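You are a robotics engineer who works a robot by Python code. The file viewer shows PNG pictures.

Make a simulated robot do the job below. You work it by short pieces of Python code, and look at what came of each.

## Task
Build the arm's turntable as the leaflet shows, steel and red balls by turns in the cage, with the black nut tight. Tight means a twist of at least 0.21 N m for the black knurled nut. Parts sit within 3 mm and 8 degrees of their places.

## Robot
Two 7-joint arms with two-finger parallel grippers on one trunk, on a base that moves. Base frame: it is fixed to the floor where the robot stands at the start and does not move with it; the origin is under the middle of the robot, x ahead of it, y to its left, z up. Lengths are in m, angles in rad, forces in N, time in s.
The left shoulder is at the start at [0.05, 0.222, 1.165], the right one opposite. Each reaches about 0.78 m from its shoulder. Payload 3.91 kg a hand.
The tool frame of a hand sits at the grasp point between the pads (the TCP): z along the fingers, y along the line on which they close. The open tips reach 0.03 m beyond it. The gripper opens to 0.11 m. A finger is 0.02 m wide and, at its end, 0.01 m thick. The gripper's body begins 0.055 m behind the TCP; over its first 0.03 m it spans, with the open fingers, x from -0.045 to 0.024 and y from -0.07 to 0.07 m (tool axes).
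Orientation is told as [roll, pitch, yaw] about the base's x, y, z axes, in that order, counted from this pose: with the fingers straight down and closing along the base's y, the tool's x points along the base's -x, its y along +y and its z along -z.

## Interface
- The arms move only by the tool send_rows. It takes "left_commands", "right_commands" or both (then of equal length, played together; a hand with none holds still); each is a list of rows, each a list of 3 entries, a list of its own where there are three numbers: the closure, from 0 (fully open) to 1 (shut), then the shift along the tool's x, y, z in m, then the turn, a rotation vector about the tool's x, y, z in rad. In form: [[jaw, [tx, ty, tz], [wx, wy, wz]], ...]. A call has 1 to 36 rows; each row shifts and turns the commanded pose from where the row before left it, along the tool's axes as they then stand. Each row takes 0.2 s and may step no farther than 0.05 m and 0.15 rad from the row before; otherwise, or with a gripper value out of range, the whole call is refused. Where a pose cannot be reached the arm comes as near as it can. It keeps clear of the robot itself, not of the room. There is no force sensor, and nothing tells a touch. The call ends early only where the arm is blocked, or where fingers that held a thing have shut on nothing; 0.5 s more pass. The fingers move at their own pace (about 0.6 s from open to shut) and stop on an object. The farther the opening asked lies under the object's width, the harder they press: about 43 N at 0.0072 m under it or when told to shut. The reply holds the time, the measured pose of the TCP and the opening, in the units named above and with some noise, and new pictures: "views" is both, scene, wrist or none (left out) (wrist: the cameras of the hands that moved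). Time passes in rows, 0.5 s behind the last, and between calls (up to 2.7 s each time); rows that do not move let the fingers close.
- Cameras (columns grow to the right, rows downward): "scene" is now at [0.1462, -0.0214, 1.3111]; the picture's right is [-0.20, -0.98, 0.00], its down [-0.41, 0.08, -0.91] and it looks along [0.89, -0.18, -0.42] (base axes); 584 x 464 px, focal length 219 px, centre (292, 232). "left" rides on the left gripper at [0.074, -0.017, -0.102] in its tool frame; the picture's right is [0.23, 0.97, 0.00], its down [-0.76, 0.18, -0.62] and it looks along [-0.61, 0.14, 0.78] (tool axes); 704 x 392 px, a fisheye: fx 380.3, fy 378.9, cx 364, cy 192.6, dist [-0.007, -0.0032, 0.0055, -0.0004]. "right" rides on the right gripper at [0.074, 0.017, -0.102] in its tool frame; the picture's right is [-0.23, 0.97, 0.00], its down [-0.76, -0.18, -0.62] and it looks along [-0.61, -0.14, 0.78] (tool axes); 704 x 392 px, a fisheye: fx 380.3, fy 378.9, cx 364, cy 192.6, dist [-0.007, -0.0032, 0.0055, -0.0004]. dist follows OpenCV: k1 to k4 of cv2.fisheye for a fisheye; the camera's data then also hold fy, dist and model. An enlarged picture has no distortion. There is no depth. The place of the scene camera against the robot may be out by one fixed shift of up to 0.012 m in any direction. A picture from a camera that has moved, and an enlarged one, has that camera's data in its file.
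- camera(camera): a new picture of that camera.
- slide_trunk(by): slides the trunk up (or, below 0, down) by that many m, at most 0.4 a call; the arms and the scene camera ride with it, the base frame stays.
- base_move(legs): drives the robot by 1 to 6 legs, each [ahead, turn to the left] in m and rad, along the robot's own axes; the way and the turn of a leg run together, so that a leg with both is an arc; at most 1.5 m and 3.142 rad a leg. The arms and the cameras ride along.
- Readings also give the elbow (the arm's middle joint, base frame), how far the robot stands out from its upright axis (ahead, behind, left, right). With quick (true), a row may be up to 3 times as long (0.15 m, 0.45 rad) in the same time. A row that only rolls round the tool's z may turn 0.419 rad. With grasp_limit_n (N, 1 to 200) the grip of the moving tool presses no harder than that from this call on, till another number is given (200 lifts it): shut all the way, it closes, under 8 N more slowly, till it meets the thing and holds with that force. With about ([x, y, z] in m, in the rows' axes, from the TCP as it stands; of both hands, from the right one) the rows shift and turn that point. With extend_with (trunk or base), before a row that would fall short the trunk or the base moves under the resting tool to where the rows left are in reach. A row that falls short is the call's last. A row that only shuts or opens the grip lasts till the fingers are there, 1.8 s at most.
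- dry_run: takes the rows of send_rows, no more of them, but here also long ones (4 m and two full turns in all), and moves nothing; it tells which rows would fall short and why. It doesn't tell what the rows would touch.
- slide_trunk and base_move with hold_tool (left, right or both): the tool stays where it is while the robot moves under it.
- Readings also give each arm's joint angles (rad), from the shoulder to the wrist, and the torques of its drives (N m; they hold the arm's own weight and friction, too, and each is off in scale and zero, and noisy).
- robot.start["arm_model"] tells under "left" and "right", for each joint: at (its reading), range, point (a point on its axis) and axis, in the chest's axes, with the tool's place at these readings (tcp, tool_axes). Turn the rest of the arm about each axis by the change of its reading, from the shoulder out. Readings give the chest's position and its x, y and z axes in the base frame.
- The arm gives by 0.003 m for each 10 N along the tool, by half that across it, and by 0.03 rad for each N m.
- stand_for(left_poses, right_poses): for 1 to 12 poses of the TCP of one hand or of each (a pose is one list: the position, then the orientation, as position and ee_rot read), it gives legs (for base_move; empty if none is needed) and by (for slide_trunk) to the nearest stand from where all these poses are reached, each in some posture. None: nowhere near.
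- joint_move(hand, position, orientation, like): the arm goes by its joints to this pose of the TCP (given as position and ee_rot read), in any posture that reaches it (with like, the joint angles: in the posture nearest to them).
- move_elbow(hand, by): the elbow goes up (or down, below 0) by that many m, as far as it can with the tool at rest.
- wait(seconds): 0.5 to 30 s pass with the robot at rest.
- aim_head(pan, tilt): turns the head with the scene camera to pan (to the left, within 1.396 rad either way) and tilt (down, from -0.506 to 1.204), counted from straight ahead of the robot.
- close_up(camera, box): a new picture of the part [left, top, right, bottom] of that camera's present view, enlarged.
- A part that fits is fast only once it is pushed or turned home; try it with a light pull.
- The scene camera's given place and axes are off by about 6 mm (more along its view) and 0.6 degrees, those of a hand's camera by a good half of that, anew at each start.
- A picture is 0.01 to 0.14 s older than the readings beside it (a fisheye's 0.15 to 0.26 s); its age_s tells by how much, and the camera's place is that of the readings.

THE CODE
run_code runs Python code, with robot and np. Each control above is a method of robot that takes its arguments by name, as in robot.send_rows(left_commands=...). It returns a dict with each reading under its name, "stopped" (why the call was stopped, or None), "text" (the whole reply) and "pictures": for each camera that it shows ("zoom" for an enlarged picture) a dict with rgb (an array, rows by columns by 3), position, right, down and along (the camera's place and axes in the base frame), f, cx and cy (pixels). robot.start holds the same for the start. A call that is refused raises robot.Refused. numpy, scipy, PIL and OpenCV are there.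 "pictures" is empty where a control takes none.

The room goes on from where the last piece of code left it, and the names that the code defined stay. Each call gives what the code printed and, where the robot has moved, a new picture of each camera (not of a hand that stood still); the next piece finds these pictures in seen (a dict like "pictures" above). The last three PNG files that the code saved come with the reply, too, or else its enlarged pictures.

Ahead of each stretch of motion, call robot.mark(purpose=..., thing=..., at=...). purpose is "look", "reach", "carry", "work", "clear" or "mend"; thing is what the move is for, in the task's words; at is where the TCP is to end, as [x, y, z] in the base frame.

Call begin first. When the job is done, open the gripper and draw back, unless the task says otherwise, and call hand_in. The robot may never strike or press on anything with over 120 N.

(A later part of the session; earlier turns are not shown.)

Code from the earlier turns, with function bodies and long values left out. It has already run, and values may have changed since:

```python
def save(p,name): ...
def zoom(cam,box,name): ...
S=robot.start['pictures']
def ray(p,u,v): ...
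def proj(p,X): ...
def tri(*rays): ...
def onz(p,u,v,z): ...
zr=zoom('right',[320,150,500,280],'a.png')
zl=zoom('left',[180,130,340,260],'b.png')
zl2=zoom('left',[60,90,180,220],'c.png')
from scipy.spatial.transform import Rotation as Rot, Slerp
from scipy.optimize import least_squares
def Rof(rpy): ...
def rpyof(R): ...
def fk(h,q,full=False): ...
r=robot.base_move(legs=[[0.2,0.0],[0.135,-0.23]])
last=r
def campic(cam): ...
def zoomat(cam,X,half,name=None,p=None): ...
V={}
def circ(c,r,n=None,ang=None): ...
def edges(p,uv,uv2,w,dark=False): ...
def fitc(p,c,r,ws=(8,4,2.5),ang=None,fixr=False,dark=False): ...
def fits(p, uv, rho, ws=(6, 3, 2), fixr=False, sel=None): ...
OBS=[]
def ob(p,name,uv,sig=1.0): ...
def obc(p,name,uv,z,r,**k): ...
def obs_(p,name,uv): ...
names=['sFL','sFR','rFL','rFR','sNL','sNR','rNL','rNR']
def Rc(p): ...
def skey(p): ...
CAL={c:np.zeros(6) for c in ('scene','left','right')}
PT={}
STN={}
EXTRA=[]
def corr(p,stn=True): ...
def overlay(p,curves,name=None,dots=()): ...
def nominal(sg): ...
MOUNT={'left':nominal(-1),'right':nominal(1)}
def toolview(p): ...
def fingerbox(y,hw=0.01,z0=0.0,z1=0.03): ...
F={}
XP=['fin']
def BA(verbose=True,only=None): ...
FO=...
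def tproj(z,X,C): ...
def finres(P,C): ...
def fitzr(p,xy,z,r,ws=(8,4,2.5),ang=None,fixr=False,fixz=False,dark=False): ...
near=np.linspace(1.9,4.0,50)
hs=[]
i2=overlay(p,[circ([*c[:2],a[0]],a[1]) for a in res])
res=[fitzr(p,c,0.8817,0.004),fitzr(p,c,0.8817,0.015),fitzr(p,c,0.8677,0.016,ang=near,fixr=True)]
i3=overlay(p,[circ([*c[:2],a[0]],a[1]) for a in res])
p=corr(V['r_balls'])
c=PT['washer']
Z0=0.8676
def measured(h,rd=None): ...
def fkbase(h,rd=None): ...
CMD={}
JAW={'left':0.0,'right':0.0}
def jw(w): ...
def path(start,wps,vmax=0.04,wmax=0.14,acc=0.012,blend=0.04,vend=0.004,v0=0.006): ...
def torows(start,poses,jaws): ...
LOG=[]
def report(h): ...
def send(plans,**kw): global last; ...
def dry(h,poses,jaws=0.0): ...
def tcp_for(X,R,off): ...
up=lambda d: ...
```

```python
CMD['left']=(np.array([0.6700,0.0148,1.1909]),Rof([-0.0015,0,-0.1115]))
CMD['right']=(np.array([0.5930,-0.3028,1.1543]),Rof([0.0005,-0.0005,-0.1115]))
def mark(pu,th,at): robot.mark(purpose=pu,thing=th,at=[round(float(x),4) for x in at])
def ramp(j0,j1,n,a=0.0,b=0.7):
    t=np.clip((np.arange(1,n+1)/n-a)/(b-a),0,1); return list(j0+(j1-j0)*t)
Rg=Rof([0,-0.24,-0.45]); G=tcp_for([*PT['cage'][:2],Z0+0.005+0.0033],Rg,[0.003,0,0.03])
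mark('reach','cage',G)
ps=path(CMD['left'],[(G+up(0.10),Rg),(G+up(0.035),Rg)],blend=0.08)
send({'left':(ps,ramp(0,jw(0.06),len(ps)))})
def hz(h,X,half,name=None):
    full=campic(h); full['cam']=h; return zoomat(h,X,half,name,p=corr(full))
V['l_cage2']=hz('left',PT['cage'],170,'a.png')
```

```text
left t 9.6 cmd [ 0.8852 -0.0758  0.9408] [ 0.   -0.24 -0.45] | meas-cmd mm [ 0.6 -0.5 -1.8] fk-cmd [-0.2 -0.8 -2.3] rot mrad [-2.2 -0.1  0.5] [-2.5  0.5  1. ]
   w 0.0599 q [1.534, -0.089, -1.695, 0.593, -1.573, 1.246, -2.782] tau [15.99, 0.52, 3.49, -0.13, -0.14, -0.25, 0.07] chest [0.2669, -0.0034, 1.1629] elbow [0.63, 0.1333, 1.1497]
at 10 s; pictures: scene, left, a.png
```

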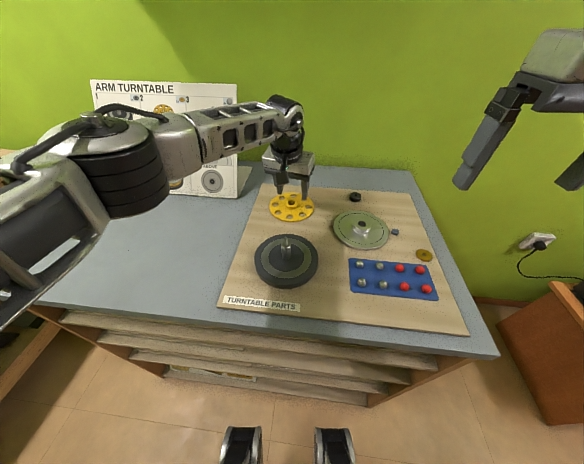

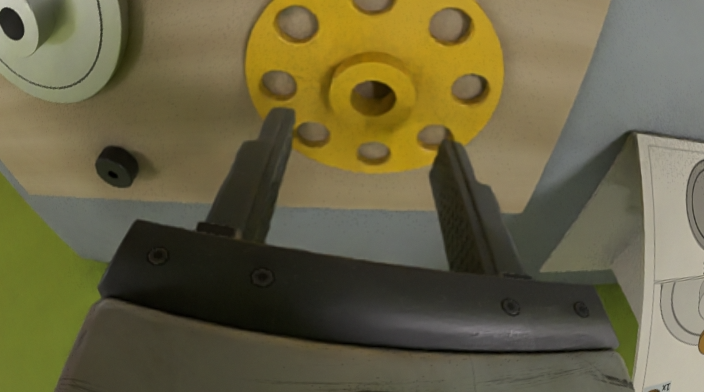

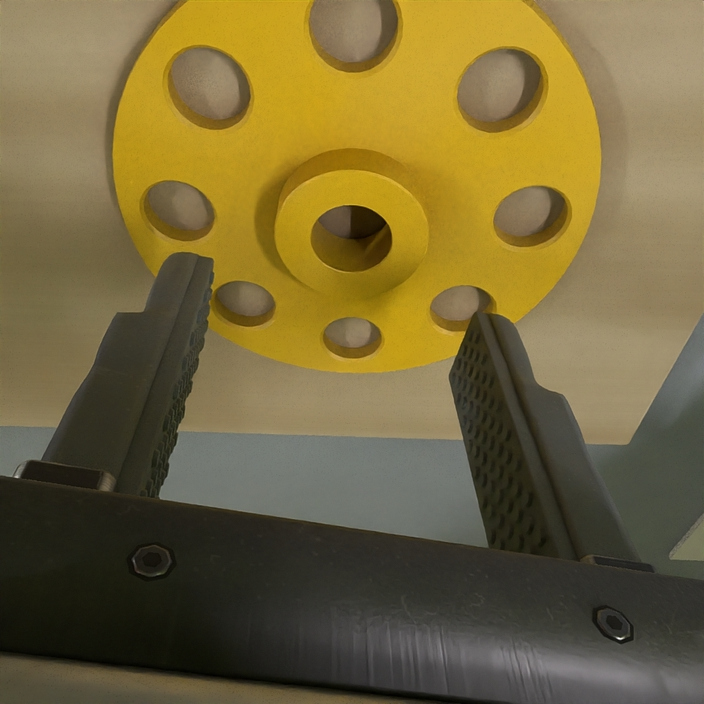

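```python
def best(p,rd=None):
    # fuse camera reading, TCP reading and joint model into one nominal camera pose
    h=p['cam']
    if h=='scene': return p
    t,R=MOUNT[h]; Rt=Rc(p)@R.T; m=measured(h,rd); k=fkbase(h,rd)
    Rb=Rot.from_matrix([Rt,m[1],k[1]]).mean().as_matrix(); Tb=(p['position']-Rb@t+m[0]+k[0])/3
    p['Obest']=Tb+Rb@t; p['Rbest']=Rb@R; p['tool']=(Tb,Rb); p['camT']=p['position']-Rb@t; return p
for p in (zr,zl,zl2): best(p,robot.start)
rd7={k:v for k,v in r.items() if k!='pictures'}
print(rd7.get('t'),rd7.get('left_position'))
for k,p in V.items():
    if k!='l_cage2': best(p,rd7)
best(V['l_cage2']); print(V['l_cage2']['tool'][0],V['l_cage2']['camT'])
def obC(p,name,c,r,minq=0.5,**k):
    q=corr(p); cc,rr,qq,n=fitc(q,c,r,**k); print(name,p['cam'],cc,round(rr,5),round(qq,2),n)
    if qq>minq: ob(p,name,proj(q,cc)[0],0.6)
    return cc
p=V['l_cage2']
obC(p,'cage',PT['cage'],0.0105,ws=(12,6,3,2))
for i,c in enumerate(hs):
    c=np.array([c[0]+0.0008,c[1],Z0+0.005]); PT['pk%d'%i]=c
    obC(V['l_cage'],'pk%d'%i,c,0.0096,ws=(4,2.5)); obC(V['s_cage'],'pk%d'%i,c,0.0096,ws=(2.5,2)); obC(p,'pk%d'%i,c,0.0096,ws=(9,4,2.5))
ob(p,'boardBL',(629,445),1.5)
BA(2,only=['cage','base','boardBL','fin','tip']+['pk%d'%i for i in range(8)])
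```

```text
6.6 [0.67, 0.0152, 1.1914]
[ 0.8854 -0.0765  0.9392] [ 0.8854 -0.0765  0.9402]
cage left [ 0.8895 -0.077   0.8832] 0.01052 1.0 90
pk0 left [ 0.8483 -0.1029  0.8726] 0.0096 0.94 90
pk0 scene [ 0.8493 -0.103   0.8726] 0.00949 1.0 87
pk0 left [ 0.8494 -0.1024  0.8726] 0.00972 0.85 82
pk1 left [ 0.842  -0.0675  0.8726] 0.00959 0.96 90
pk1 scene [ 0.843  -0.0675  0.8726] 0.00948 0.95 88
pk1 left [ 0.8434 -0.0669  0.8726] 0.00954 1.0 61
pk2 left [ 0.8625 -0.0381  0.8726] 0.00959 0.99 87
pk2 scene [ 0.8635 -0.038   0.8726] 0.0095 0.98 87
pk2 left [ 0.8638 -0.0373  0.8726] 0.00971 0.8 82
pk3 left [ 0.8979 -0.0318  0.8726] 0.00958 0.94 90
pk3 scene [ 0.8988 -0.0318  0.8726] 0.00948 0.98 87
pk3 left [ 0.8994 -0.031   0.8726] 0.0096 0.98 88
pk4 left [ 0.9273 -0.0525  0.8726] 0.00955 0.98 90
pk4 scene [ 0.9282 -0.0524  0.8726] 0.00945 0.95 88
pk4 left [ 0.929  -0.0515  0.8726] 0.00963 0.91 76
pk5 left [ 0.9336 -0.0879  0.8726] 0.00956 0.99 90
pk5 scene [ 0.9346 -0.0878  0.8726] 0.0095 0.97 90
pk5 left [ 0.9353 -0.0871  0.8726] 0.00957 1.0 90
pk6 left [ 0.9131 -0.1173  0.8726] 0.00957 0.97 90
pk6 scene [ 0.9142 -0.1172  0.8726] 0.00942 0.85 79
pk6 left [ 0.9147 -0.1168  0.8726] 0.00958 0.96 90
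pk7 left [ 0.8777 -0.1235  0.8726] 0.00959 0.93 89
pk7 scene [ 0.8788 -0.1236  0.8726] 0.00948 1.0 90
pk7 left [ 0.8791 -0.123   0.8726] 0.00965 0.94 88
scene [ 0.0085 -0.0008  0.0089 -0.0051 -0.0029 -0.01  ] [0.001  0.0012 0.0012 0.0017 0.0016 0.0014]
left [-0.0001 -0.001  -0.0059  0.0073 -0.005   0.0063] [0.0003 0.0006 0.0012 0.0018 0.0015 0.0012]
right [-0.0017 -0.0008  0.0021 -0.0015  0.0032  0.0021] [0.0004 0.0006 0.0012 0.0019 0.0019 0.0013]
left [0.3248 0.0439 1.2924] [ 0.0001 -0.0002  0.      0.0006  0.0004 -0.0002]
left [0.5962 0.005  1.2925] [ 0.0004  0.     -0.0001 -0.0003 -0.0001  0.0011]
left [ 0.7913 -0.0503  1.0215] [-0.0001 -0.0002  0.0001  0.0003 -0.0004  0.0002]
right [ 0.2823 -0.2441  1.2572] [-0.0002  0.0001  0.0001 -0.0002 -0.0004 -0.0003]
right [ 0.5205 -0.277   1.2556] [-0.      0.0001 -0.0003 -0.0001  0.0005 -0.0001]
scene [0.1332 0.     1.274 ] [ 0.0003 -0.0001 -0.0002 -0.0001  0.0004  0.0001]
scene [ 0.1462 -0.0214  1.3111] [-0.0004  0.0003  0.0003 -0.0004 -0.0007 -0.0004]
scene [ 0.4001 -0.0175  1.274 ] [ 0.0002 -0.0002 -0.      0.0003  0.0003  0.0001]
base [ 0.7001 -0.0463  0.886 ] [0.0008 0.0004 0.0014]
boardBL [1.0167 0.0058 0.8681] [0.0017 0.0007 0.0017]
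cage [ 0.8889 -0.0771  0.8837] [0.0011 0.0005 0.0015]
fin [0.0096 0.0554 0.0299] [0.0001 0.0004 0.0009]
pk0 [ 0.8491 -0.1023  0.8731] [0.001  0.0005 0.0014]
pk1 [ 0.8432 -0.067   0.8726] [0.001  0.0005 0.0015]
pk2 [ 0.8633 -0.0375  0.8731] [0.001  0.0005 0.0015]
pk3 [ 0.899  -0.0312  0.8728] [0.0012 0.0005 0.0016]
pk4 [ 0.9281 -0.0517  0.8732] [0.0014 0.0006 0.0017]
pk5 [ 0.9347 -0.0872  0.873 ] [0.0015 0.0006 0.0017]
pk6 [ 0.914  -0.1166  0.8732] [0.0013 0.0006 0.0016]
pk7 [ 0.8788 -0.123   0.8729] [0.0011 0.0006 0.0015]
tip [ 0.7001 -0.0463  0.9461] [0.0009 0.0004 0.0013]
rms 0.3732381814351414 []
at 10 s; pictures: none, as the robot has not moved
```

```python
Z0=0.868
def actual(p):
    q=corr(p); h=p['cam']; t,R=MOUNT[h]; Rm=R@Rot.from_rotvec(CAL[h][3:]).as_matrix(); tm=t+R@CAL[h][:3]
    Rt=np.stack([q['right'],q['down'],q['along']],1)@Rm.T
    return q['position']-Rt@tm,Rt
A=actual(V['l_cage2']); off=CMD['left'][0]-A[0]; print(off)
Rg2=Rot.from_rotvec([0.002,0,0]).as_matrix()@Rg
G=tcp_for([*PT['cage'][:2],Z0+0.005+0.0030],Rg,[0.003,0,0.03])
ps=path(CMD['left'],[(G+off,Rg2)],vmax=0.015,acc=0.006,vend=0.003)
js=ramp(jw(0.06),jw(0.05),len(ps),0,1)
send({'left':(ps+[ps[-1]],js+[1.0])},grasp_limit_n=28)
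V['l_cage3']=best(hz('left',PT['cage'],175,'a.png'))
b=hz('scene',PT['cage'],40,'b.png')
```

```text
[-0.0001  0.0008  0.0018]
left t 11.6 cmd [ 0.885  -0.0744  0.9076] [ 0.0019 -0.2391 -0.4504] | meas-cmd mm [ 0.7 -1.   0.5] fk-cmd [ 0.  -0.6 -1.2] rot mrad [ 1.9 -0.8 -0.1] [ 1.8 -0.6 -0.3]
   w 0.0382 q [1.477, -0.108, -1.714, 0.55, -1.59, 1.197, -2.8] tau [15.69, -0.1, 3.84, -0.24, -0.1, -0.19, 0.02] chest [0.2669, -0.0034, 1.1629] elbow [0.6276, 0.1293, 1.1352]
at 12 s; pictures: scene, left, a.png, b.png
```

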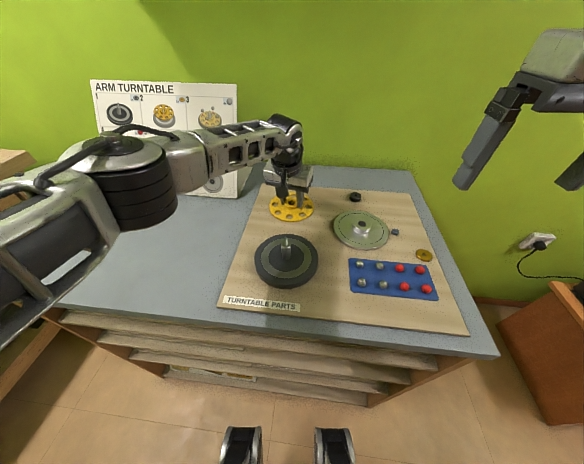

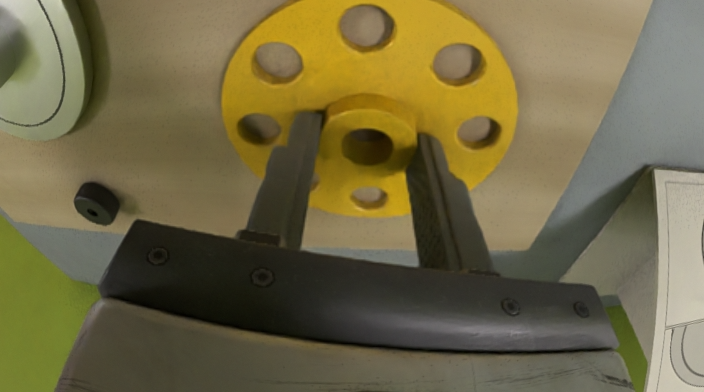

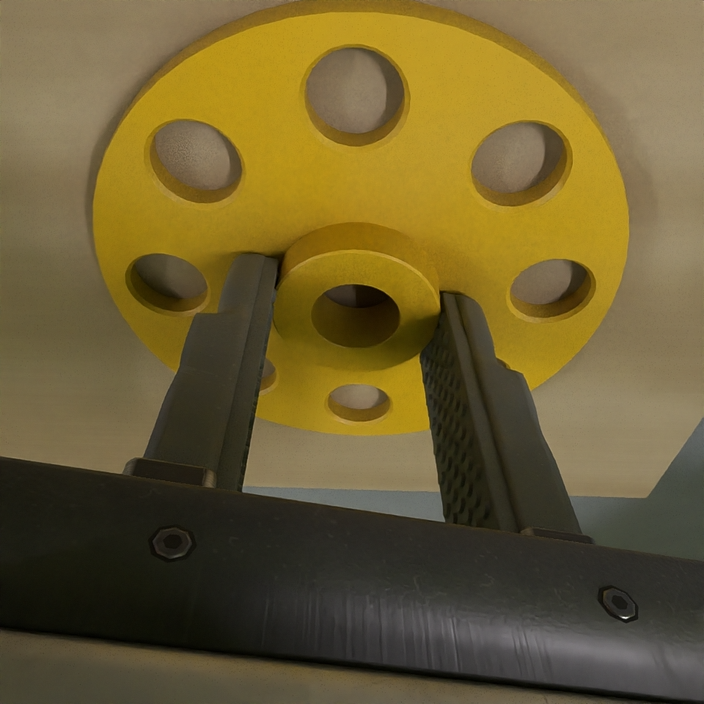

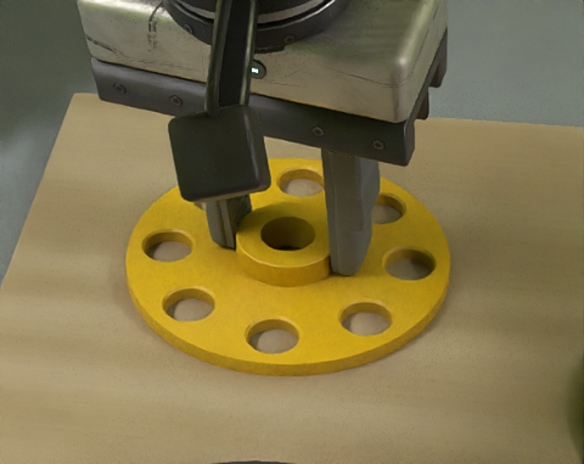

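```python
def fitbody(views,c,Rb,circles,ws=(8,4,2.5),free=(1,1,1,1,1,0),names_=None,prior=None):
    # circles: (local centre, r, ang or None, dark); views: list of (picture, indices or None)
    c=np.array(c,float); free=np.array(free,bool)
    for w in ws:
        data=[]
        for p,idx in views:
            for i,ci in enumerate(circles):
                if idx is not None and i not in idx: continue
                lc,r,ang=ci[:3]
                E=edges(p,proj(p,c+circ(lc,r,ang=ang)@Rb.T),proj(p,c+circ(lc,r*1.02,ang=ang)@Rb.T),w,len(ci)>3 and ci[3])
                if len(E): data.append((np.array(p['position']),np.array([ray(p,u,v)[1] for u,v in E]),np.array(lc),r,np.linalg.norm(c-p['position'])/p['f']))
        def ex(a):
            x=np.zeros(6);x[free]=a; return c+x[:3],Rb@Rot.from_rotvec(x[3:]).as_matrix()
        def f(a,split=False):
            cc,R=ex(a);out=[]
            for O,D,lc,r,px in data:
                o=R.T@(O-cc);d=D@R;X=o+d*((lc[2]-o[2])/d[:,2])[:,None]; out.append((np.linalg.norm(X[:,:2]-lc[:2],axis=1)-r)/px)
            return out if split else np.concatenate(out)
        s=least_squares(f,np.zeros(free.sum()),loss='cauchy',f_scale=0.7,x_scale=1e-3); sp=f(s.x,True); c,Rb=ex(s.x)
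    print('  fit',c,'axis',Rb[:,2],'inl',[round(float(np.mean(np.abs(e)<0.9)),2) for e in sp],'dr mm',[round(float(np.median(e)*d[4]*1e3),2) for e,d in zip(sp,data)])
    if names_:
        for (p,idx),n in zip(views,names_):
            if n: overlay(p,[c+circ(ci[0],ci[1],ang=ci[2])@Rb.T for ci in circles],n)
    return c,Rb
Rz=lambda a:Rot.from_euler('z',a).as_matrix()
CAGE=[([0,0,0.0155],0.0105,None),([0,0,0.0152],0.0198,None),([0,0,0.0052],0.0628,None)]+[([0.047*np.cos(k*np.pi/4),0.047*np.sin(k*np.pi/4),0.0048],0.0096,None) for k in range(8)]
p=corr(V['l_cage3'])
c,Rb=fitbody([(p,None)],[*PT['cage'][:2],Z0],Rz(np.radians(-12.4)),CAGE,ws=(10,5,2.5,2),free=(1,1,1,1,1,1),names_=['a.png'])
A=actual(V['l_cage3']); print(A[0],CMD['left'][0]-A[0])
cage_t=A[1].T@(c-A[0]); cage_R=A[1].T@Rb; print(cage_t,cage_R[:,2],np.degrees(np.arctan2(Rb[1,0],Rb[0,0])))
def place_pose(X,yawR,t,Rl):
    R=Rot.align_vectors([[0,0,1]],[yawR@Rl[:,2]])[0].as_matrix()@yawR
    return np.array(X)-R@t,R
AX=PT['base'][:2].copy()
for yaw in (-0.45,-0.6):
    H=place_pose([*AX,0.953],Rof([0,-0.24,yaw]),cage_t,cage_R)
    st=CMD['left']
    ps=path(st,[(st[0]+[-0.005,0,0.05],st[1]),(H[0]+[0.08,-0.012,0.02],H[1]),(H[0]+up(0.02),H[1]),H],blend=[0.03,0.04,0.015],vmax=0.035)
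    dry('left',ps+path(H,[(H[0]-up(0.067),H[1])]),1.0)
```

```text
fit [ 0.8894 -0.0767  0.8683] axis [0.0003 0.0036 1.    ] inl [0.97, 0.78, 0.6, 0.86, 0.72, 1.0, 0.97, 1.0, 1.0, 0.99, 0.87] dr mm [-0.0, 0.07, 0.14, -0.08, -0.08, -0.06, -0.06, -0.09, -0.07, -0.07, -0.08]
[ 0.8856 -0.0751  0.9075] [-0.0006  0.0007  0.0001]
[0.0053 0.0001 0.0391] [-0.235   0.0073 -0.972 ] -12.349530633193302
16 every row is in reach
16 every row is in reach
at 12 s; pictures: scene, a.png
```

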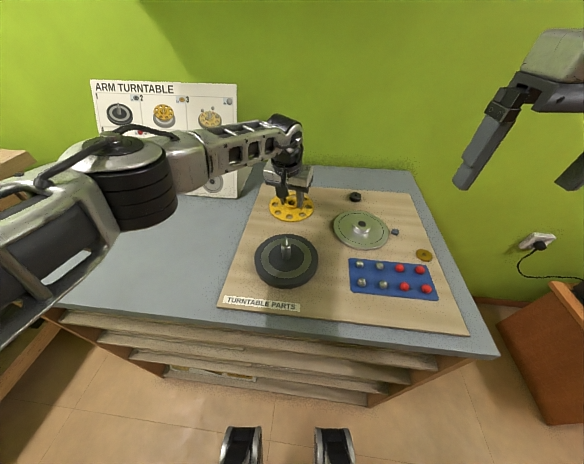

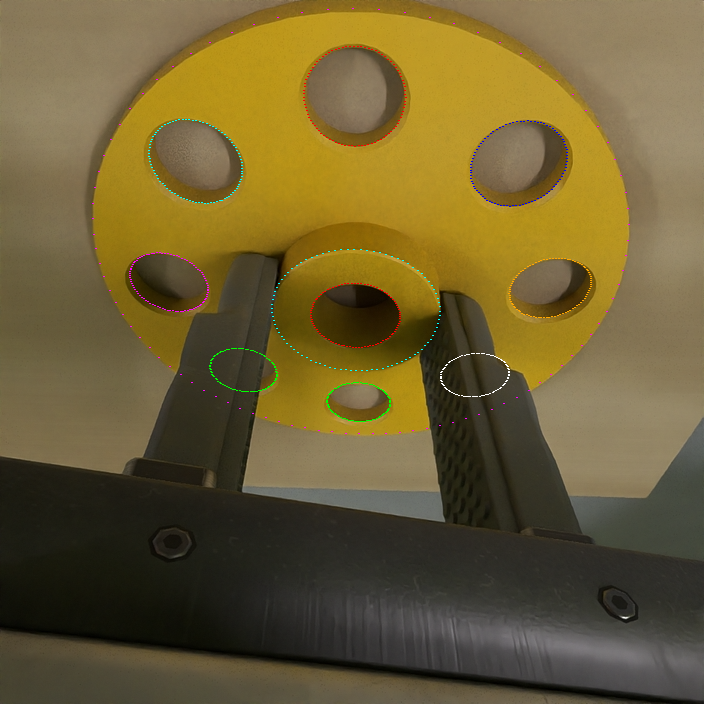

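```python
H=place_pose([*AX,0.931],Rof([0,-0.24,-0.5]),cage_t,cage_R)
mark('carry','cage',H[0]-up(0.045))
st=CMD['left']
ps=path(st,[(st[0]+[-0.008,0,0.06],st[1]),(H[0]+[0.09,-0.014,0.042],H[1]),(H[0]+up(0.042),H[1]),H],blend=[0.035,0.04,0.018],vmax=0.033,acc=0.008,vend=0.003)
print(np.array([p+R@cage_t for p,R in ps]))
send({'left':(ps,1.0)})
V['l_cage4']=best(hz('left',[*AX,0.946],175,'a.png'))
V['l_cage4z']=best(hz('left',[*AX,0.946],60,'b.png'))
V['r_cage4']=best(hz('right',[*AX,0.93],65,'c.png'))
```

```text
[[ 0.8876 -0.076   0.8777]
 [ 0.8854 -0.076   0.8941]
 [ 0.8791 -0.0754  0.9169]
 [ 0.8586 -0.0722  0.9387]
 [ 0.831  -0.0674  0.9529]
 [ 0.8024 -0.0625  0.9649]
 [ 0.7721 -0.0576  0.9717]
 [ 0.7421 -0.0529  0.973 ]
 [ 0.7167 -0.0489  0.973 ]
 [ 0.701  -0.0465  0.9623]
 [ 0.7001 -0.0463  0.9469]
 [ 0.7001 -0.0463  0.9364]
 [ 0.7001 -0.0463  0.931 ]]
left t 14.7 cmd [ 0.6963 -0.0448  0.9702] [ 0.0075 -0.2372 -0.5018] | meas-cmd mm [ 2.2 -1.3  0.1] fk-cmd [-0.5 -2.2 -0.9] rot mrad [6.8 3.4 3.8] [4.3 3.9 3.1]
   w 0.0381 q [1.707, 0.326, -1.754, 1.796, -1.689, 1.307, -2.033] tau [12.52, 0.15, 6.47, -0.62, -0.36, -0.15, -0.04] chest [0.2669, -0.0033, 1.1638] elbow [0.6365, 0.2595, 1.1989]
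at 15 s; pictures: scene, left, a.png, b.png, c.png
```

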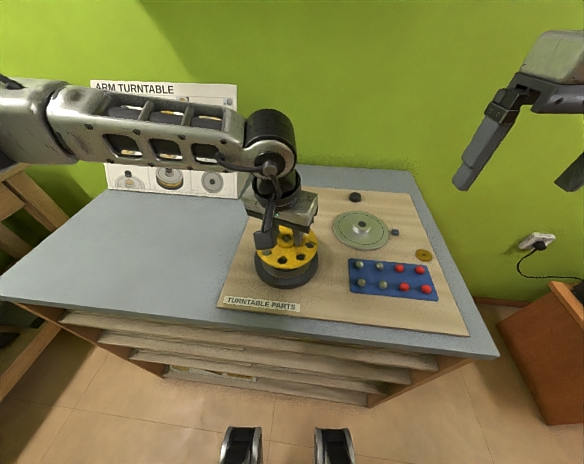

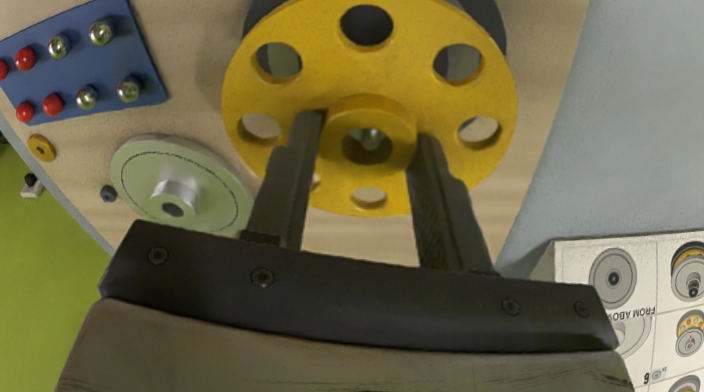

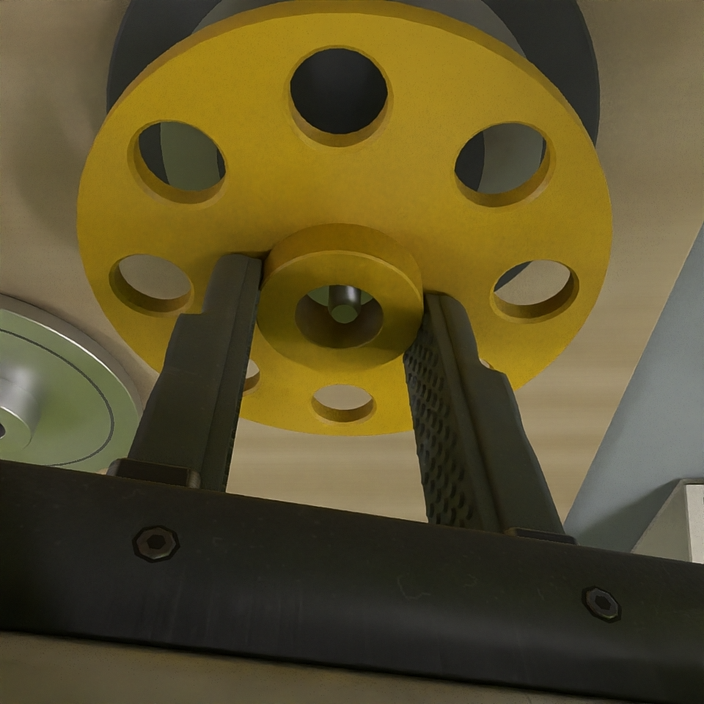

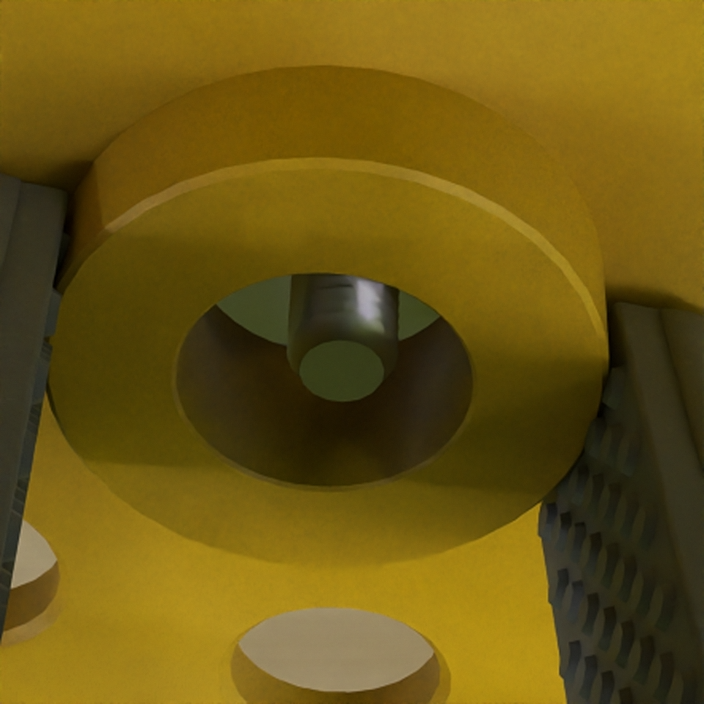

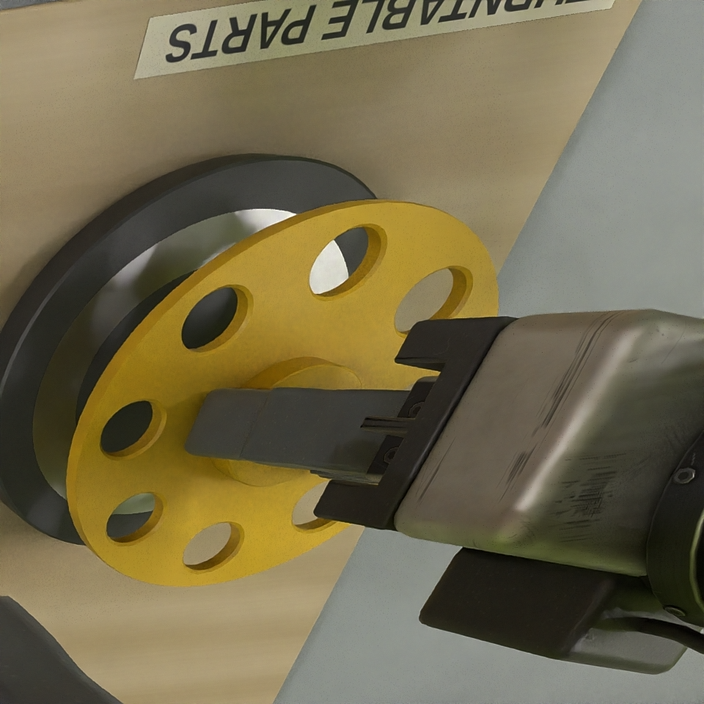

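```python
pz=V['l_cage4z']; q=corr(pz)
obC(pz,'tip',onz(q,342,370,0.9461),0.003,ws=(6,3,2))
pb=best(hz('left',[0.68,-0.24,0.877],110)); 
for n in ('sFL','rFL','rNL'):
    u=proj(corr(pb),PT[n])[0]
    if 40<u[0]<660 and 40<u[1]<660:
        dist=np.linalg.norm(PT[n]-pb['position']); uu,rho,qq=fits(corr(pb),u,0.0089/dist,ws=(8,4,2)); print(n,uu-u,qq,np.sin(rho)*dist)
        if qq>.8: ob(pb,n,uu,1.0)
BA(1,only=['base','tip','fin','sFL'])
A=actual(pz)
c,Rb=fitbody([(corr(V['l_cage4']),None),(corr(pz),[0,1])],A[0]+A[1]@cage_t,A[1]@cage_R,CAGE,ws=(6,3,2),free=(1,1,1,1,1,1))
print('in hand',A[1].T@(c-A[0]),(A[1].T@Rb)[:,2],cage_t,cage_R[:,2])
print('tip',PT['tip'],onz(corr(pz),342,370,PT['tip'][2]),'off',CMD['left'][0]-A[0])
c2,Rb2=fitbody([(corr(V['r_cage4']),list(range(2,11)))],c,Rb,CAGE,ws=(6,3,2),free=(1,1,1,1,1,1))
```

```text
tip left [ 0.7    -0.0466  0.9461] 0.00296 1.0 90
sFL [0.214  0.1665] 0.9811320754716981 0.008426099059499346
rFL [-0.5124 -1.0836] 1.0 0.008882994432863842
rNL [-0.4362 -1.2001] 1.0 0.008917345823638156
scene [ 0.0086 -0.0008  0.0089 -0.005  -0.0029 -0.0099] [0.001  0.0011 0.0012 0.0017 0.0016 0.0014]
left [-0.0001 -0.001  -0.006   0.0071 -0.0051  0.006 ] [0.0003 0.0006 0.0012 0.0017 0.0014 0.0012]
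right [-0.0017 -0.0008  0.002  -0.0016  0.003   0.0022] [0.0003 0.0006 0.0011 0.0019 0.0019 0.0013]
base [ 0.7001 -0.0464  0.886 ] [0.0008 0.0004 0.0012]
fin [0.0096 0.0554 0.0299] [0.0001 0.0004 0.0009]
sFL [ 0.6704 -0.2038  0.8776] [0.0008 0.0004 0.0012]
tip [ 0.7001 -0.0464  0.9462] [0.0008 0.0004 0.0012]
rms 0.3751957394422097 []
  fit [ 0.7007 -0.0478  0.931 ] axis [ 0.0024 -0.0048  1.    ] inl [0.99, 0.83, 0.59, 0.77, 0.91, 0.94, 1.0, 1.0, 1.0, 0.97, 0.93, 0.93, 0.85] dr mm [-0.0, 0.12, 0.14, -0.11, -0.09, -0.12, -0.06, -0.08, -0.06, -0.09, -0.05, -0.02, 0.04]
in hand [0.0052 0.0001 0.0392] [-0.2343  0.0074 -0.9721] [0.0053 0.0001 0.0391] [-0.235   0.0073 -0.972 ]
tip [ 0.7001 -0.0464  0.9462] [ 0.6999 -0.0463  0.9462] off [-0.0007  0.0016 -0.0001]
  fit [ 0.7007 -0.0482  0.9312] axis [ 0.0021 -0.0071  1.    ] inl [0.96, 1.0, 1.0, 0.95, 1.0, 1.0, 1.0, 1.0, 1.0] dr mm [0.11, -0.1, -0.07, -0.06, -0.07, -0.06, -0.06, -0.06, -0.08]
at 15 s; pictures: 082_zoom.png
```

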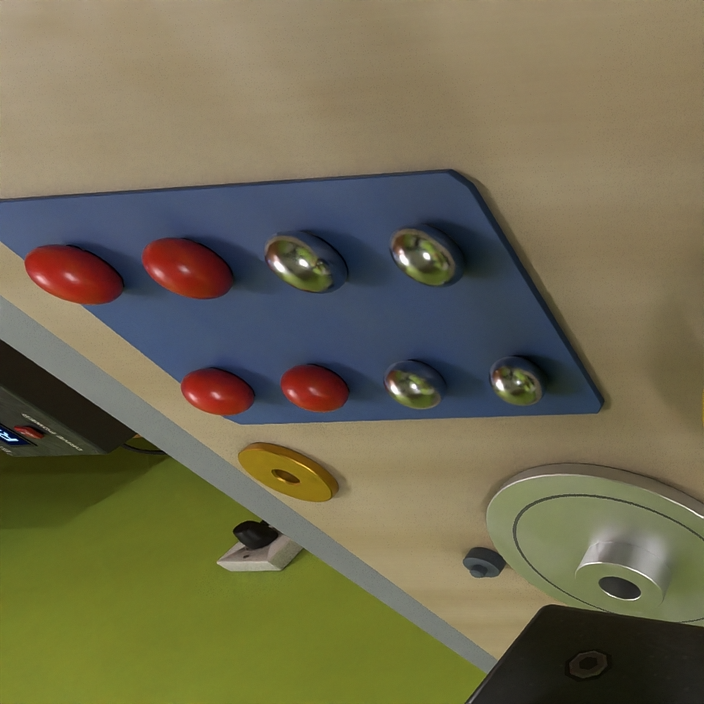

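```python
def shifted(h,c,axis,target):
    dR=Rot.align_vectors([[0,0,1]],[axis])[0].as_matrix(); p,R=CMD[h]
    return np.array(target)+dR@(p-c),dR@R
AX=PT['base'][:2].copy(); ZB=0.886
P1=shifted('left',c,Rb[:,2],[*AX,0.927]); P2=(P1[0]+up(ZB+0.0002-0.927),P1[1])
ps=[P1]+path(P1,[P2],vmax=0.008,acc=0.003,vend=0.002,v0=0.002)
send({'left':(ps,1.0)})
V['l_cage5']=best(hz('left',[*AX,0.90],175,'a.png')); A=actual(V['l_cage5'])
V['r_cage5']=best(hz('right',[*AX,0.90],65,'b.png'))
c,Rb=fitbody([(corr(V['l_cage5']),list(range(1,11)))],A[0]+A[1]@cage_t,A[1]@cage_R,CAGE,ws=(6,3,2),free=(1,1,1,1,1,1))
print('in hand',A[1].T@(c-A[0]))
```

```text
left t 16.6 cmd [ 0.6955 -0.0432  0.9254] [ 0.0044 -0.2417 -0.501 ] | meas-cmd mm [ 0.8 -0.1  1.1] fk-cmd [ 0.5 -0.3 -0.8] rot mrad [-2.3 -1.4  3.7] [-2.6 -0.9  6.1]
   w 0.0381 q [1.627, 0.332, -1.815, 1.799, -1.798, 1.232, -2.0] tau [12.33, 1.28, 5.35, -0.53, -0.53, 0.3, 0.02] chest [0.2668, -0.0036, 1.1638] elbow [0.6344, 0.2597, 1.1785]  
  fit [ 0.7    -0.0455  0.8864] axis [-0.0054  0.0078  1.    ] inl [0.92, 0.55, 0.84, 0.74, 0.99, 1.0, 1.0, 1.0, 0.95, 0.9] dr mm [0.06, 0.17, -0.05, -0.08, -0.07, -0.06, -0.08, -0.06, -0.11, 0.01]
in hand [0.0052 0.0001 0.0391]
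at 17 s; pictures: scene, left, a.png, b.png
```

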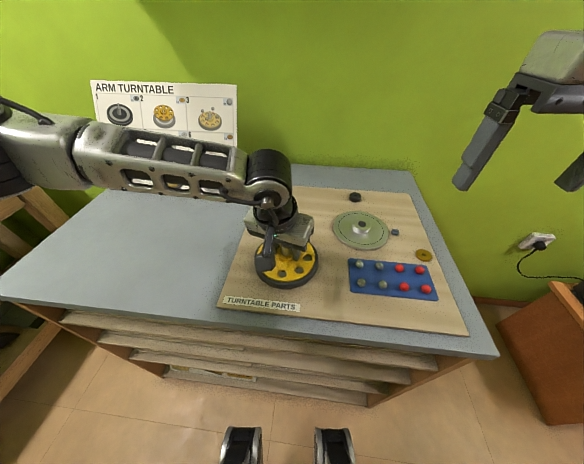

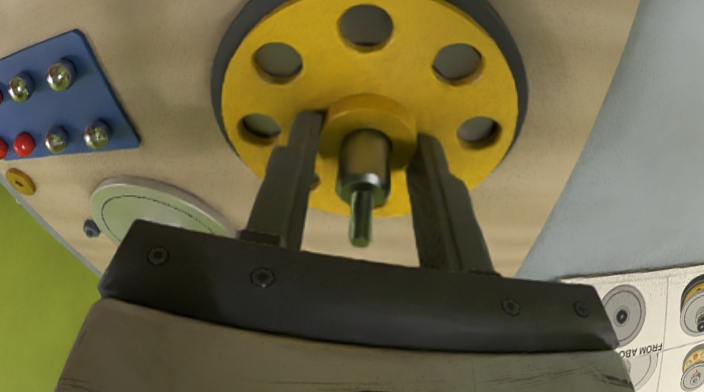

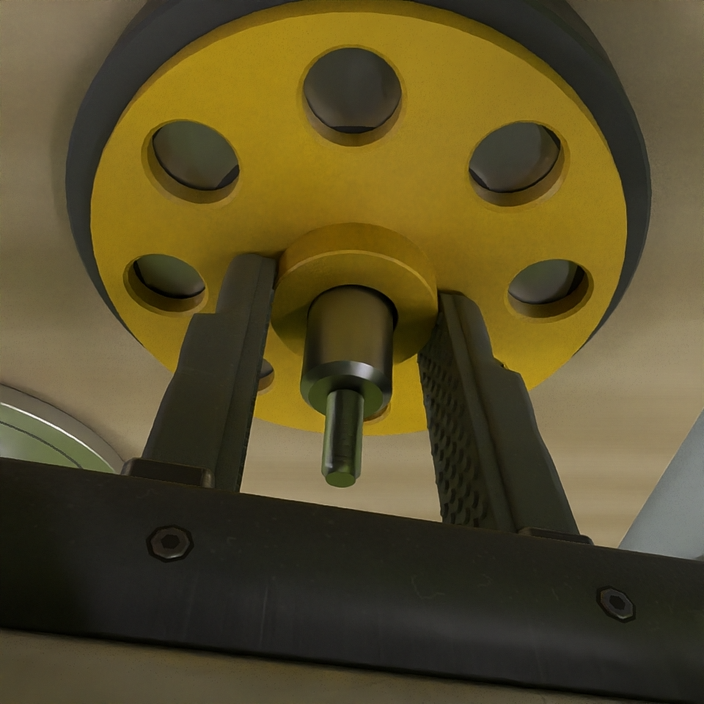

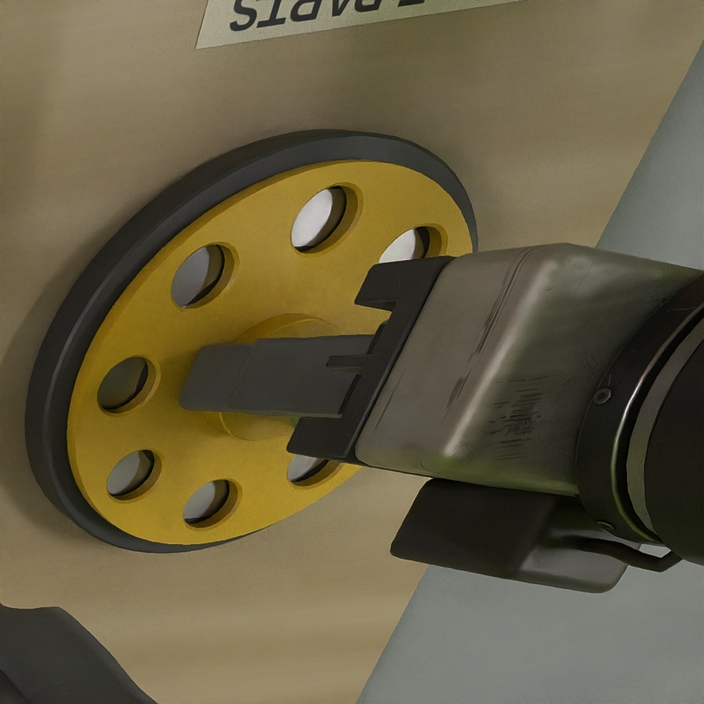

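```python
st=CMD['left']; PK=(np.array([0.66,0.19,1.0]),Rof([0,-0.40,-1.3]))
ps=path(st,[(st[0]+[-0.004,0.002,0.085],st[1]),PK],blend=0.03,vmax=0.04)
dry('left',ps)
print(np.array([p+R@[0,0,0.03] for p,R in ps]))
mark('clear','cage',PK[0])
send({'left':([st]+ps,[jw(0.056)]+ramp(jw(0.056),jw(0.09),len(ps),0.3,0.9))})
V['l_cage6']=best(hz('left',[*AX,0.90],90,'a.png'))
V['r_cage6']=best(hz('right',[*AX,0.90],65))
V['s_cage6']=hz('scene',[*AX,0.90],48,'b.png')
cc,Rb=fitbody([(corr(V[k]),list(range(1,11))) for k in ('r_cage6','s_cage6')],c,Rz(np.arctan2(Rb[1,0],Rb[0,0])),CAGE,ws=(6,3,2),free=(1,1,1,1,1,1))
cage_yaw=np.arctan2(Rb[1,0],Rb[0,0]); print(np.degrees(cage_yaw))
for a_,b_ in (((641-584,165.5),(643,296)),((1059-584,205),(108,361)),((1072-584,212),(94,351)),((631-584,173),(656,282))):
    print('tray',tri(ray(corr(V['s_balls']),*a_),ray(corr(V['r_balls']),*b_)))
```

```text
11 left hand would fall short: row 8, 9, 10, 11 (row 8: joint 7 at its end (1 is at the shoulder); short by 0.012 m and 0.035 rad; another posture of the arm reaches the last pose; with extend_with the robot looks for a place from which the rows are in reach)
[[ 0.7013 -0.0463  0.9082]
 [ 0.7002 -0.0457  0.9319]
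 [ 0.6981 -0.042   0.967 ]
 [ 0.6935 -0.0142  0.98  ]
 [ 0.6879  0.0237  0.9784]
 [ 0.6821  0.0617  0.9769]
 [ 0.6762  0.0994  0.9754]
 [ 0.671   0.1311  0.9742]
 [ 0.6671  0.155   0.9733]
 [ 0.6644  0.1709  0.9727]
 [ 0.6631  0.1787  0.9724]]
left t 19.2 cmd [0.66 0.19 1.  ] [-0.  -0.4 -1.3] | meas-cmd mm [  9.6 -60.    2.5] fk-cmd [  9.1 -60.2   1.5] rot mrad [ 35.8  21.2 212.4] [ 36.   24.2 214.9]
   w 0.0801 q [1.581, 1.112, -1.529, 2.211, -1.574, 1.253, -3.009] tau [9.37, -0.43, 5.72, -0.5, -0.17, -0.16, 0.0] chest [0.2679, -0.0035, 1.1654] elbow [0.5193, 0.4507, 1.1696]  
  fit [ 0.7015 -0.0457  0.8838] axis [-0.0037  0.001   1.    ] inl [1.0, 1.0, 0.99, 1.0, 1.0, 1.0, 1.0, 1.0, 1.0, 1.0, 0.78, 0.43, 0.77, 0.95, 0.87, 0.88, 0.99, 0.98, 0.94, 0.91] dr mm [-0.0, 0.13, -0.01, -0.1, -0.07, -0.07, -0.01, -0.07, -0.1, -0.0, -0.01, 0.26, -0.1, -0.13, -0.11, -0.01, -0.01, -0.0, -0.09, -0.02]
-13.96254421326533
tray (array([ 0.6931, -0.1902,  0.8719]), [0.00024826227399875567, 0.0002482622739989098])
tray (array([ 0.6586, -0.349 ,  0.8709]), [5.250688673231324e-05, 5.2506886732735594e-05])
tray (array([ 0.6541, -0.3516,  0.8718]), [0.00019051823054166929, 0.00019051823054184506])
tray (array([ 0.6908, -0.1857,  0.8706]), [0.00022148440891669316, 0.00022148440891654758])
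at 19 s; pictures: scene, left, a.png, b.png
```

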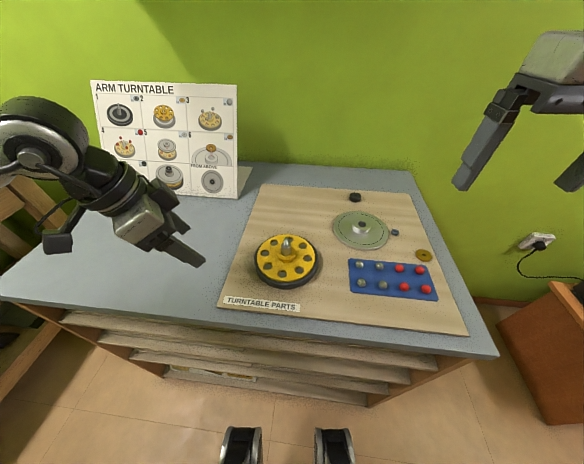

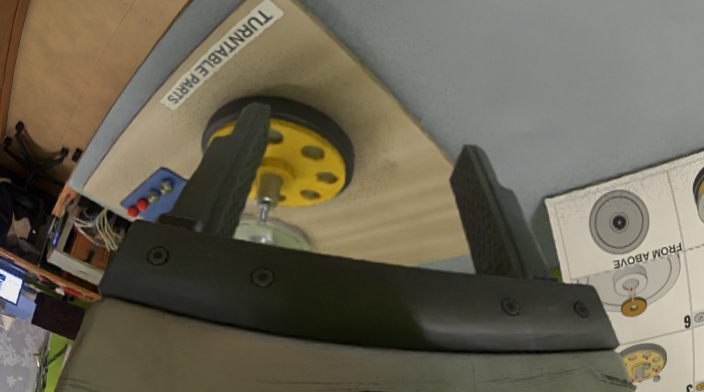

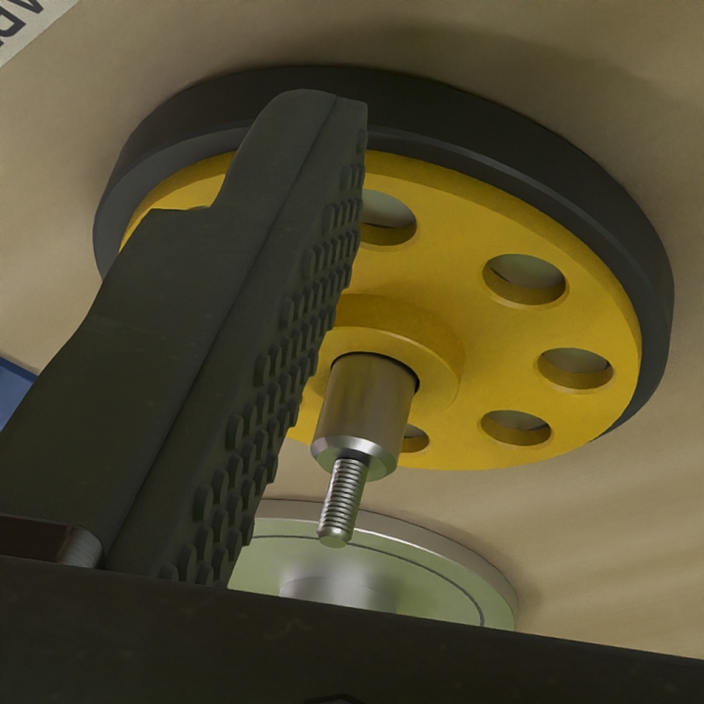

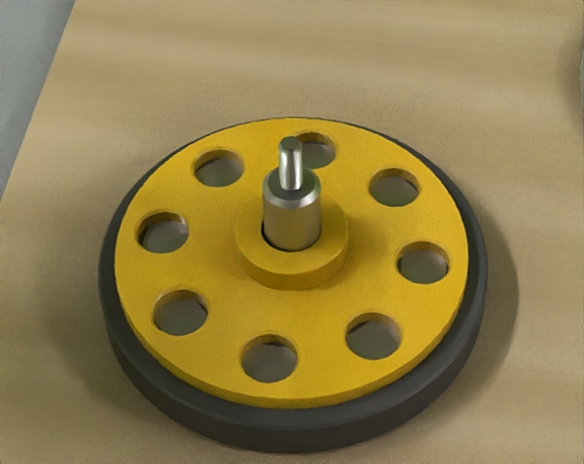

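```python
print(last['text'][-400:])
CMD['left']=V['l_cage6']['tool']; JAW['left']=jw(0.0801); print(CMD['left'][0],rpyof(CMD['left'][1]))
for k in ('s_base','s_cage6','r_base','r_cage6'): print(k,V[k]['position'],V[k]['along'],V[k]['cx'],V[k]['cy'],V[k]['f'])
def like(p,ref):
    q=dict(p); c=corr(ref)
    for k in ('position','right','down','along'): q[k]=c[k]
    return q
scn=lambda p:like(p,V['s_base'])
cc,Rb=fitbody([(like(V['r_cage6'],V['r_base']),list(range(1,11))),(scn(V['s_cage6']),list(range(1,11)))],[*AX,ZB],Rz(cage_yaw),CAGE,ws=(6,3,2),free=(1,1,1,1,1,1))
cage_yaw=np.arctan2(Rb[1,0],Rb[0,0]); cage_c=cc; print(np.degrees(cage_yaw))
_send=send
def send(plans,check=True,**kw):
    if check:
        n=max(len(v[0]) for v in plans.values()); a={}
        for h,(poses,jaws) in plans.items():
            rows=torows(CMD[h],poses,jaws); rows+=[[rows[-1][0],[0,0,0],[0,0,0]]]*(n-len(rows)); a[h+'_commands']=rows
        t=robot.dry_run(**a)['text']
        if 'every row is in reach' not in t: raise RuntimeError('dry run: '+t)
    r=_send(plans,**kw)
    tail=r['text'].split('head pan, tilt')[-1].split('\n',1)
    if len(tail)>1 and tail[1].strip(): print('NOTE:',tail[1])
    for h in plans:
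        if np.linalg.norm(measured(h)[0]-CMD[h][0])>0.008: raise RuntimeError('off the commanded pose')
    return r
def camat(h,T,R):
    t,Rm=MOUNT[h]; q={k:v for k,v in S[h].items()}; q['cam']=h; q['Obest']=T+R@t; q['Rbest']=R@Rm; return corr(q,False)
for T,rp in (([0.68,0.19,1.01],[0,-0.36,-0.72]),([0.69,0.20,1.02],[0,-0.36,-0.65]),([0.68,0.2,1.03],[0,-0.36,-0.6])):
    Rr_=Rof(rp); print(proj(camat('left',np.array(T),Rr_),[[*AX,0.886],[*AX,0.93],[*AX,0.96],[AX[0]+.06,AX[1],0.89],[AX[0]-.06,AX[1],0.89]]).round().tolist())
    dry('left',path(CMD['left'],[(T,Rr_)]),JAW['left'])
RB=Rof([0,0,-0.23])
for n in names:
    dry('right',path(CMD['right'],[(PT[n]+up(0.06),RB),(PT[n]+up(0.026),RB),(PT[n]+up(0.1),RB),([*AX,1.0],RB),([AX[0],AX[1]+0.047,0.92],RB)]))
```

```text
, 0.05, 0.01]
right_elbow: [0.3516, -0.4577, 1.3457]
left joints allow a turn about the tool's z of: [0.0, -5.934]
trunk travel left (down, up): [-0.407, 0.075]
robot x, y, heading: [0.267, -0.0027, -0.112]
stands out: [0.437, 0.293, 0.54, 0.52]
chest position: [0.2679, -0.0035, 1.1654]
chest axes: [[0.9939, -0.1106, 0.0], [0.1106, 0.9939, 0.0002], [0.0, -0.0002, 1.0]]
head pan, tilt: [0.0, 0.798]
[0.6693 0.1297 1.0024] [-0.0081 -0.3593 -1.0835]
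s_base [ 0.4001 -0.0175  1.274 ] [ 0.6943 -0.0772 -0.7155] 322.4 104.2 1334.3
s_cage6 [ 0.4001 -0.0177  1.2747] [ 0.6944 -0.0771 -0.7155] 328.5 104.2 1334.3
r_base [ 0.5205 -0.277   1.2556] [ 0.5883 -0.2085 -0.7813] -558.3 834.5 983.0
r_cage6 [ 0.5205 -0.2773  1.2555] [ 0.5883 -0.2082 -0.7813] -520.3 812.5 959.1
  fit [ 0.7005 -0.0458  0.885 ] axis [-0.0002  0.001   1.    ] inl [1.0, 0.92, 1.0, 0.99, 1.0, 1.0, 1.0, 1.0, 1.0, 1.0, 0.85, 0.67, 0.9, 0.93, 0.99, 0.99, 1.0, 0.99, 0.94, 0.95] dr mm [0.08, 0.14, -0.08, -0.09, -0.08, -0.08, -0.05, -0.07, -0.1, -0.0, 0.01, 0.18, -0.12, -0.12, -0.11, -0.09, -0.02, -0.08, -0.1, -0.1]
-13.928870487738035
[[166.0, 140.0], [149.0, 179.0], [138.0, 208.0], [209.0, 176.0], [116.0, 106.0]]
6 every row is in reach
[[144.0, 119.0], [125.0, 156.0], [112.0, 185.0], [184.0, 157.0], [97.0, 82.0]]
7 every row is in reach
[[146.0, 110.0], [127.0, 146.0], [114.0, 174.0], [184.0, 149.0], [101.0, 72.0]]
7 every row is in reach
18 right hand would fall short: row 11, 12, 13, 14, 15, 16, 17, 18 (row 11: joint 1, 2 at its end (1 is at the shoulder); short by 0.03 m and 0.0 rad; another posture of the arm reaches the last pose; with extend_with the robot looks for a place from which the rows are in reach)
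18 right hand would fall short: row 11, 12, 13, 14, 15, 16, 17, 18 (row 11: joint 1, 2 at its end (1 is at the shoulder); short by 0.017 m and 0.0 rad; another posture of the arm reaches the last pose; with extend_with the robot looks for a place from which the rows are in reach)
19 right hand would fall short: row 12, 13, 14, 15, 16, 17, 18, 19 (row 12: joint 1, 2 at its end (1 is at the shoulder); short by 0.018 m and 0.0 rad; another posture of the arm reaches the last pose; with extend_with the robot looks for a place from which the rows are in reach)
20 right hand would fall short: row 13, 14, 15, 16, 17, 18, 19, 20 (row 13: joint 1, 2 at its end (1 is at the shoulder); short by 0.017 m and 0.0 rad; another posture of the arm reaches the last pose; with extend_with the robot looks for a place from which the rows are in reach)
18 right hand would fall short: row 11, 12, 13, 14, 15, 16, 17, 18 (row 11: joint 1, 2 at its end (1 is at the shoulder); short by 0.021 m and 0.0 rad; another posture of the arm reaches the last pose; with extend_with the robot looks for a place from which the rows are in reach)
18 right hand would fall short: row 11, 12, 13, 14, 15, 16, 17, 18 (row 11: joint 1, 2 at its end (1 is at the shoulder); short by 0.01 m and 0.0 rad; another posture of the arm reaches the last pose; with extend_with the robot looks for a place from which the rows are in reach)
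19 right hand would fall short: row 12, 13, 14, 15, 16, 17, 18, 19 (row 12: joint 1, 2 at its end (1 is at the shoulder); short by 0.012 m and 0.0 rad; another posture of the arm reaches the last pose; with extend_with the robot looks for a place from which the rows are in reach)
20 right hand would fall short: row 13, 14, 15, 16, 17, 18, 19, 20 (row 13: joint 1, 2 at its end (1 is at the shoulder); short by 0.012 m and 0.0 rad; another posture of the arm reaches the last pose; with extend_with the robot looks for a place from which the rows are in reach)
at 19 s; pictures: scene
```

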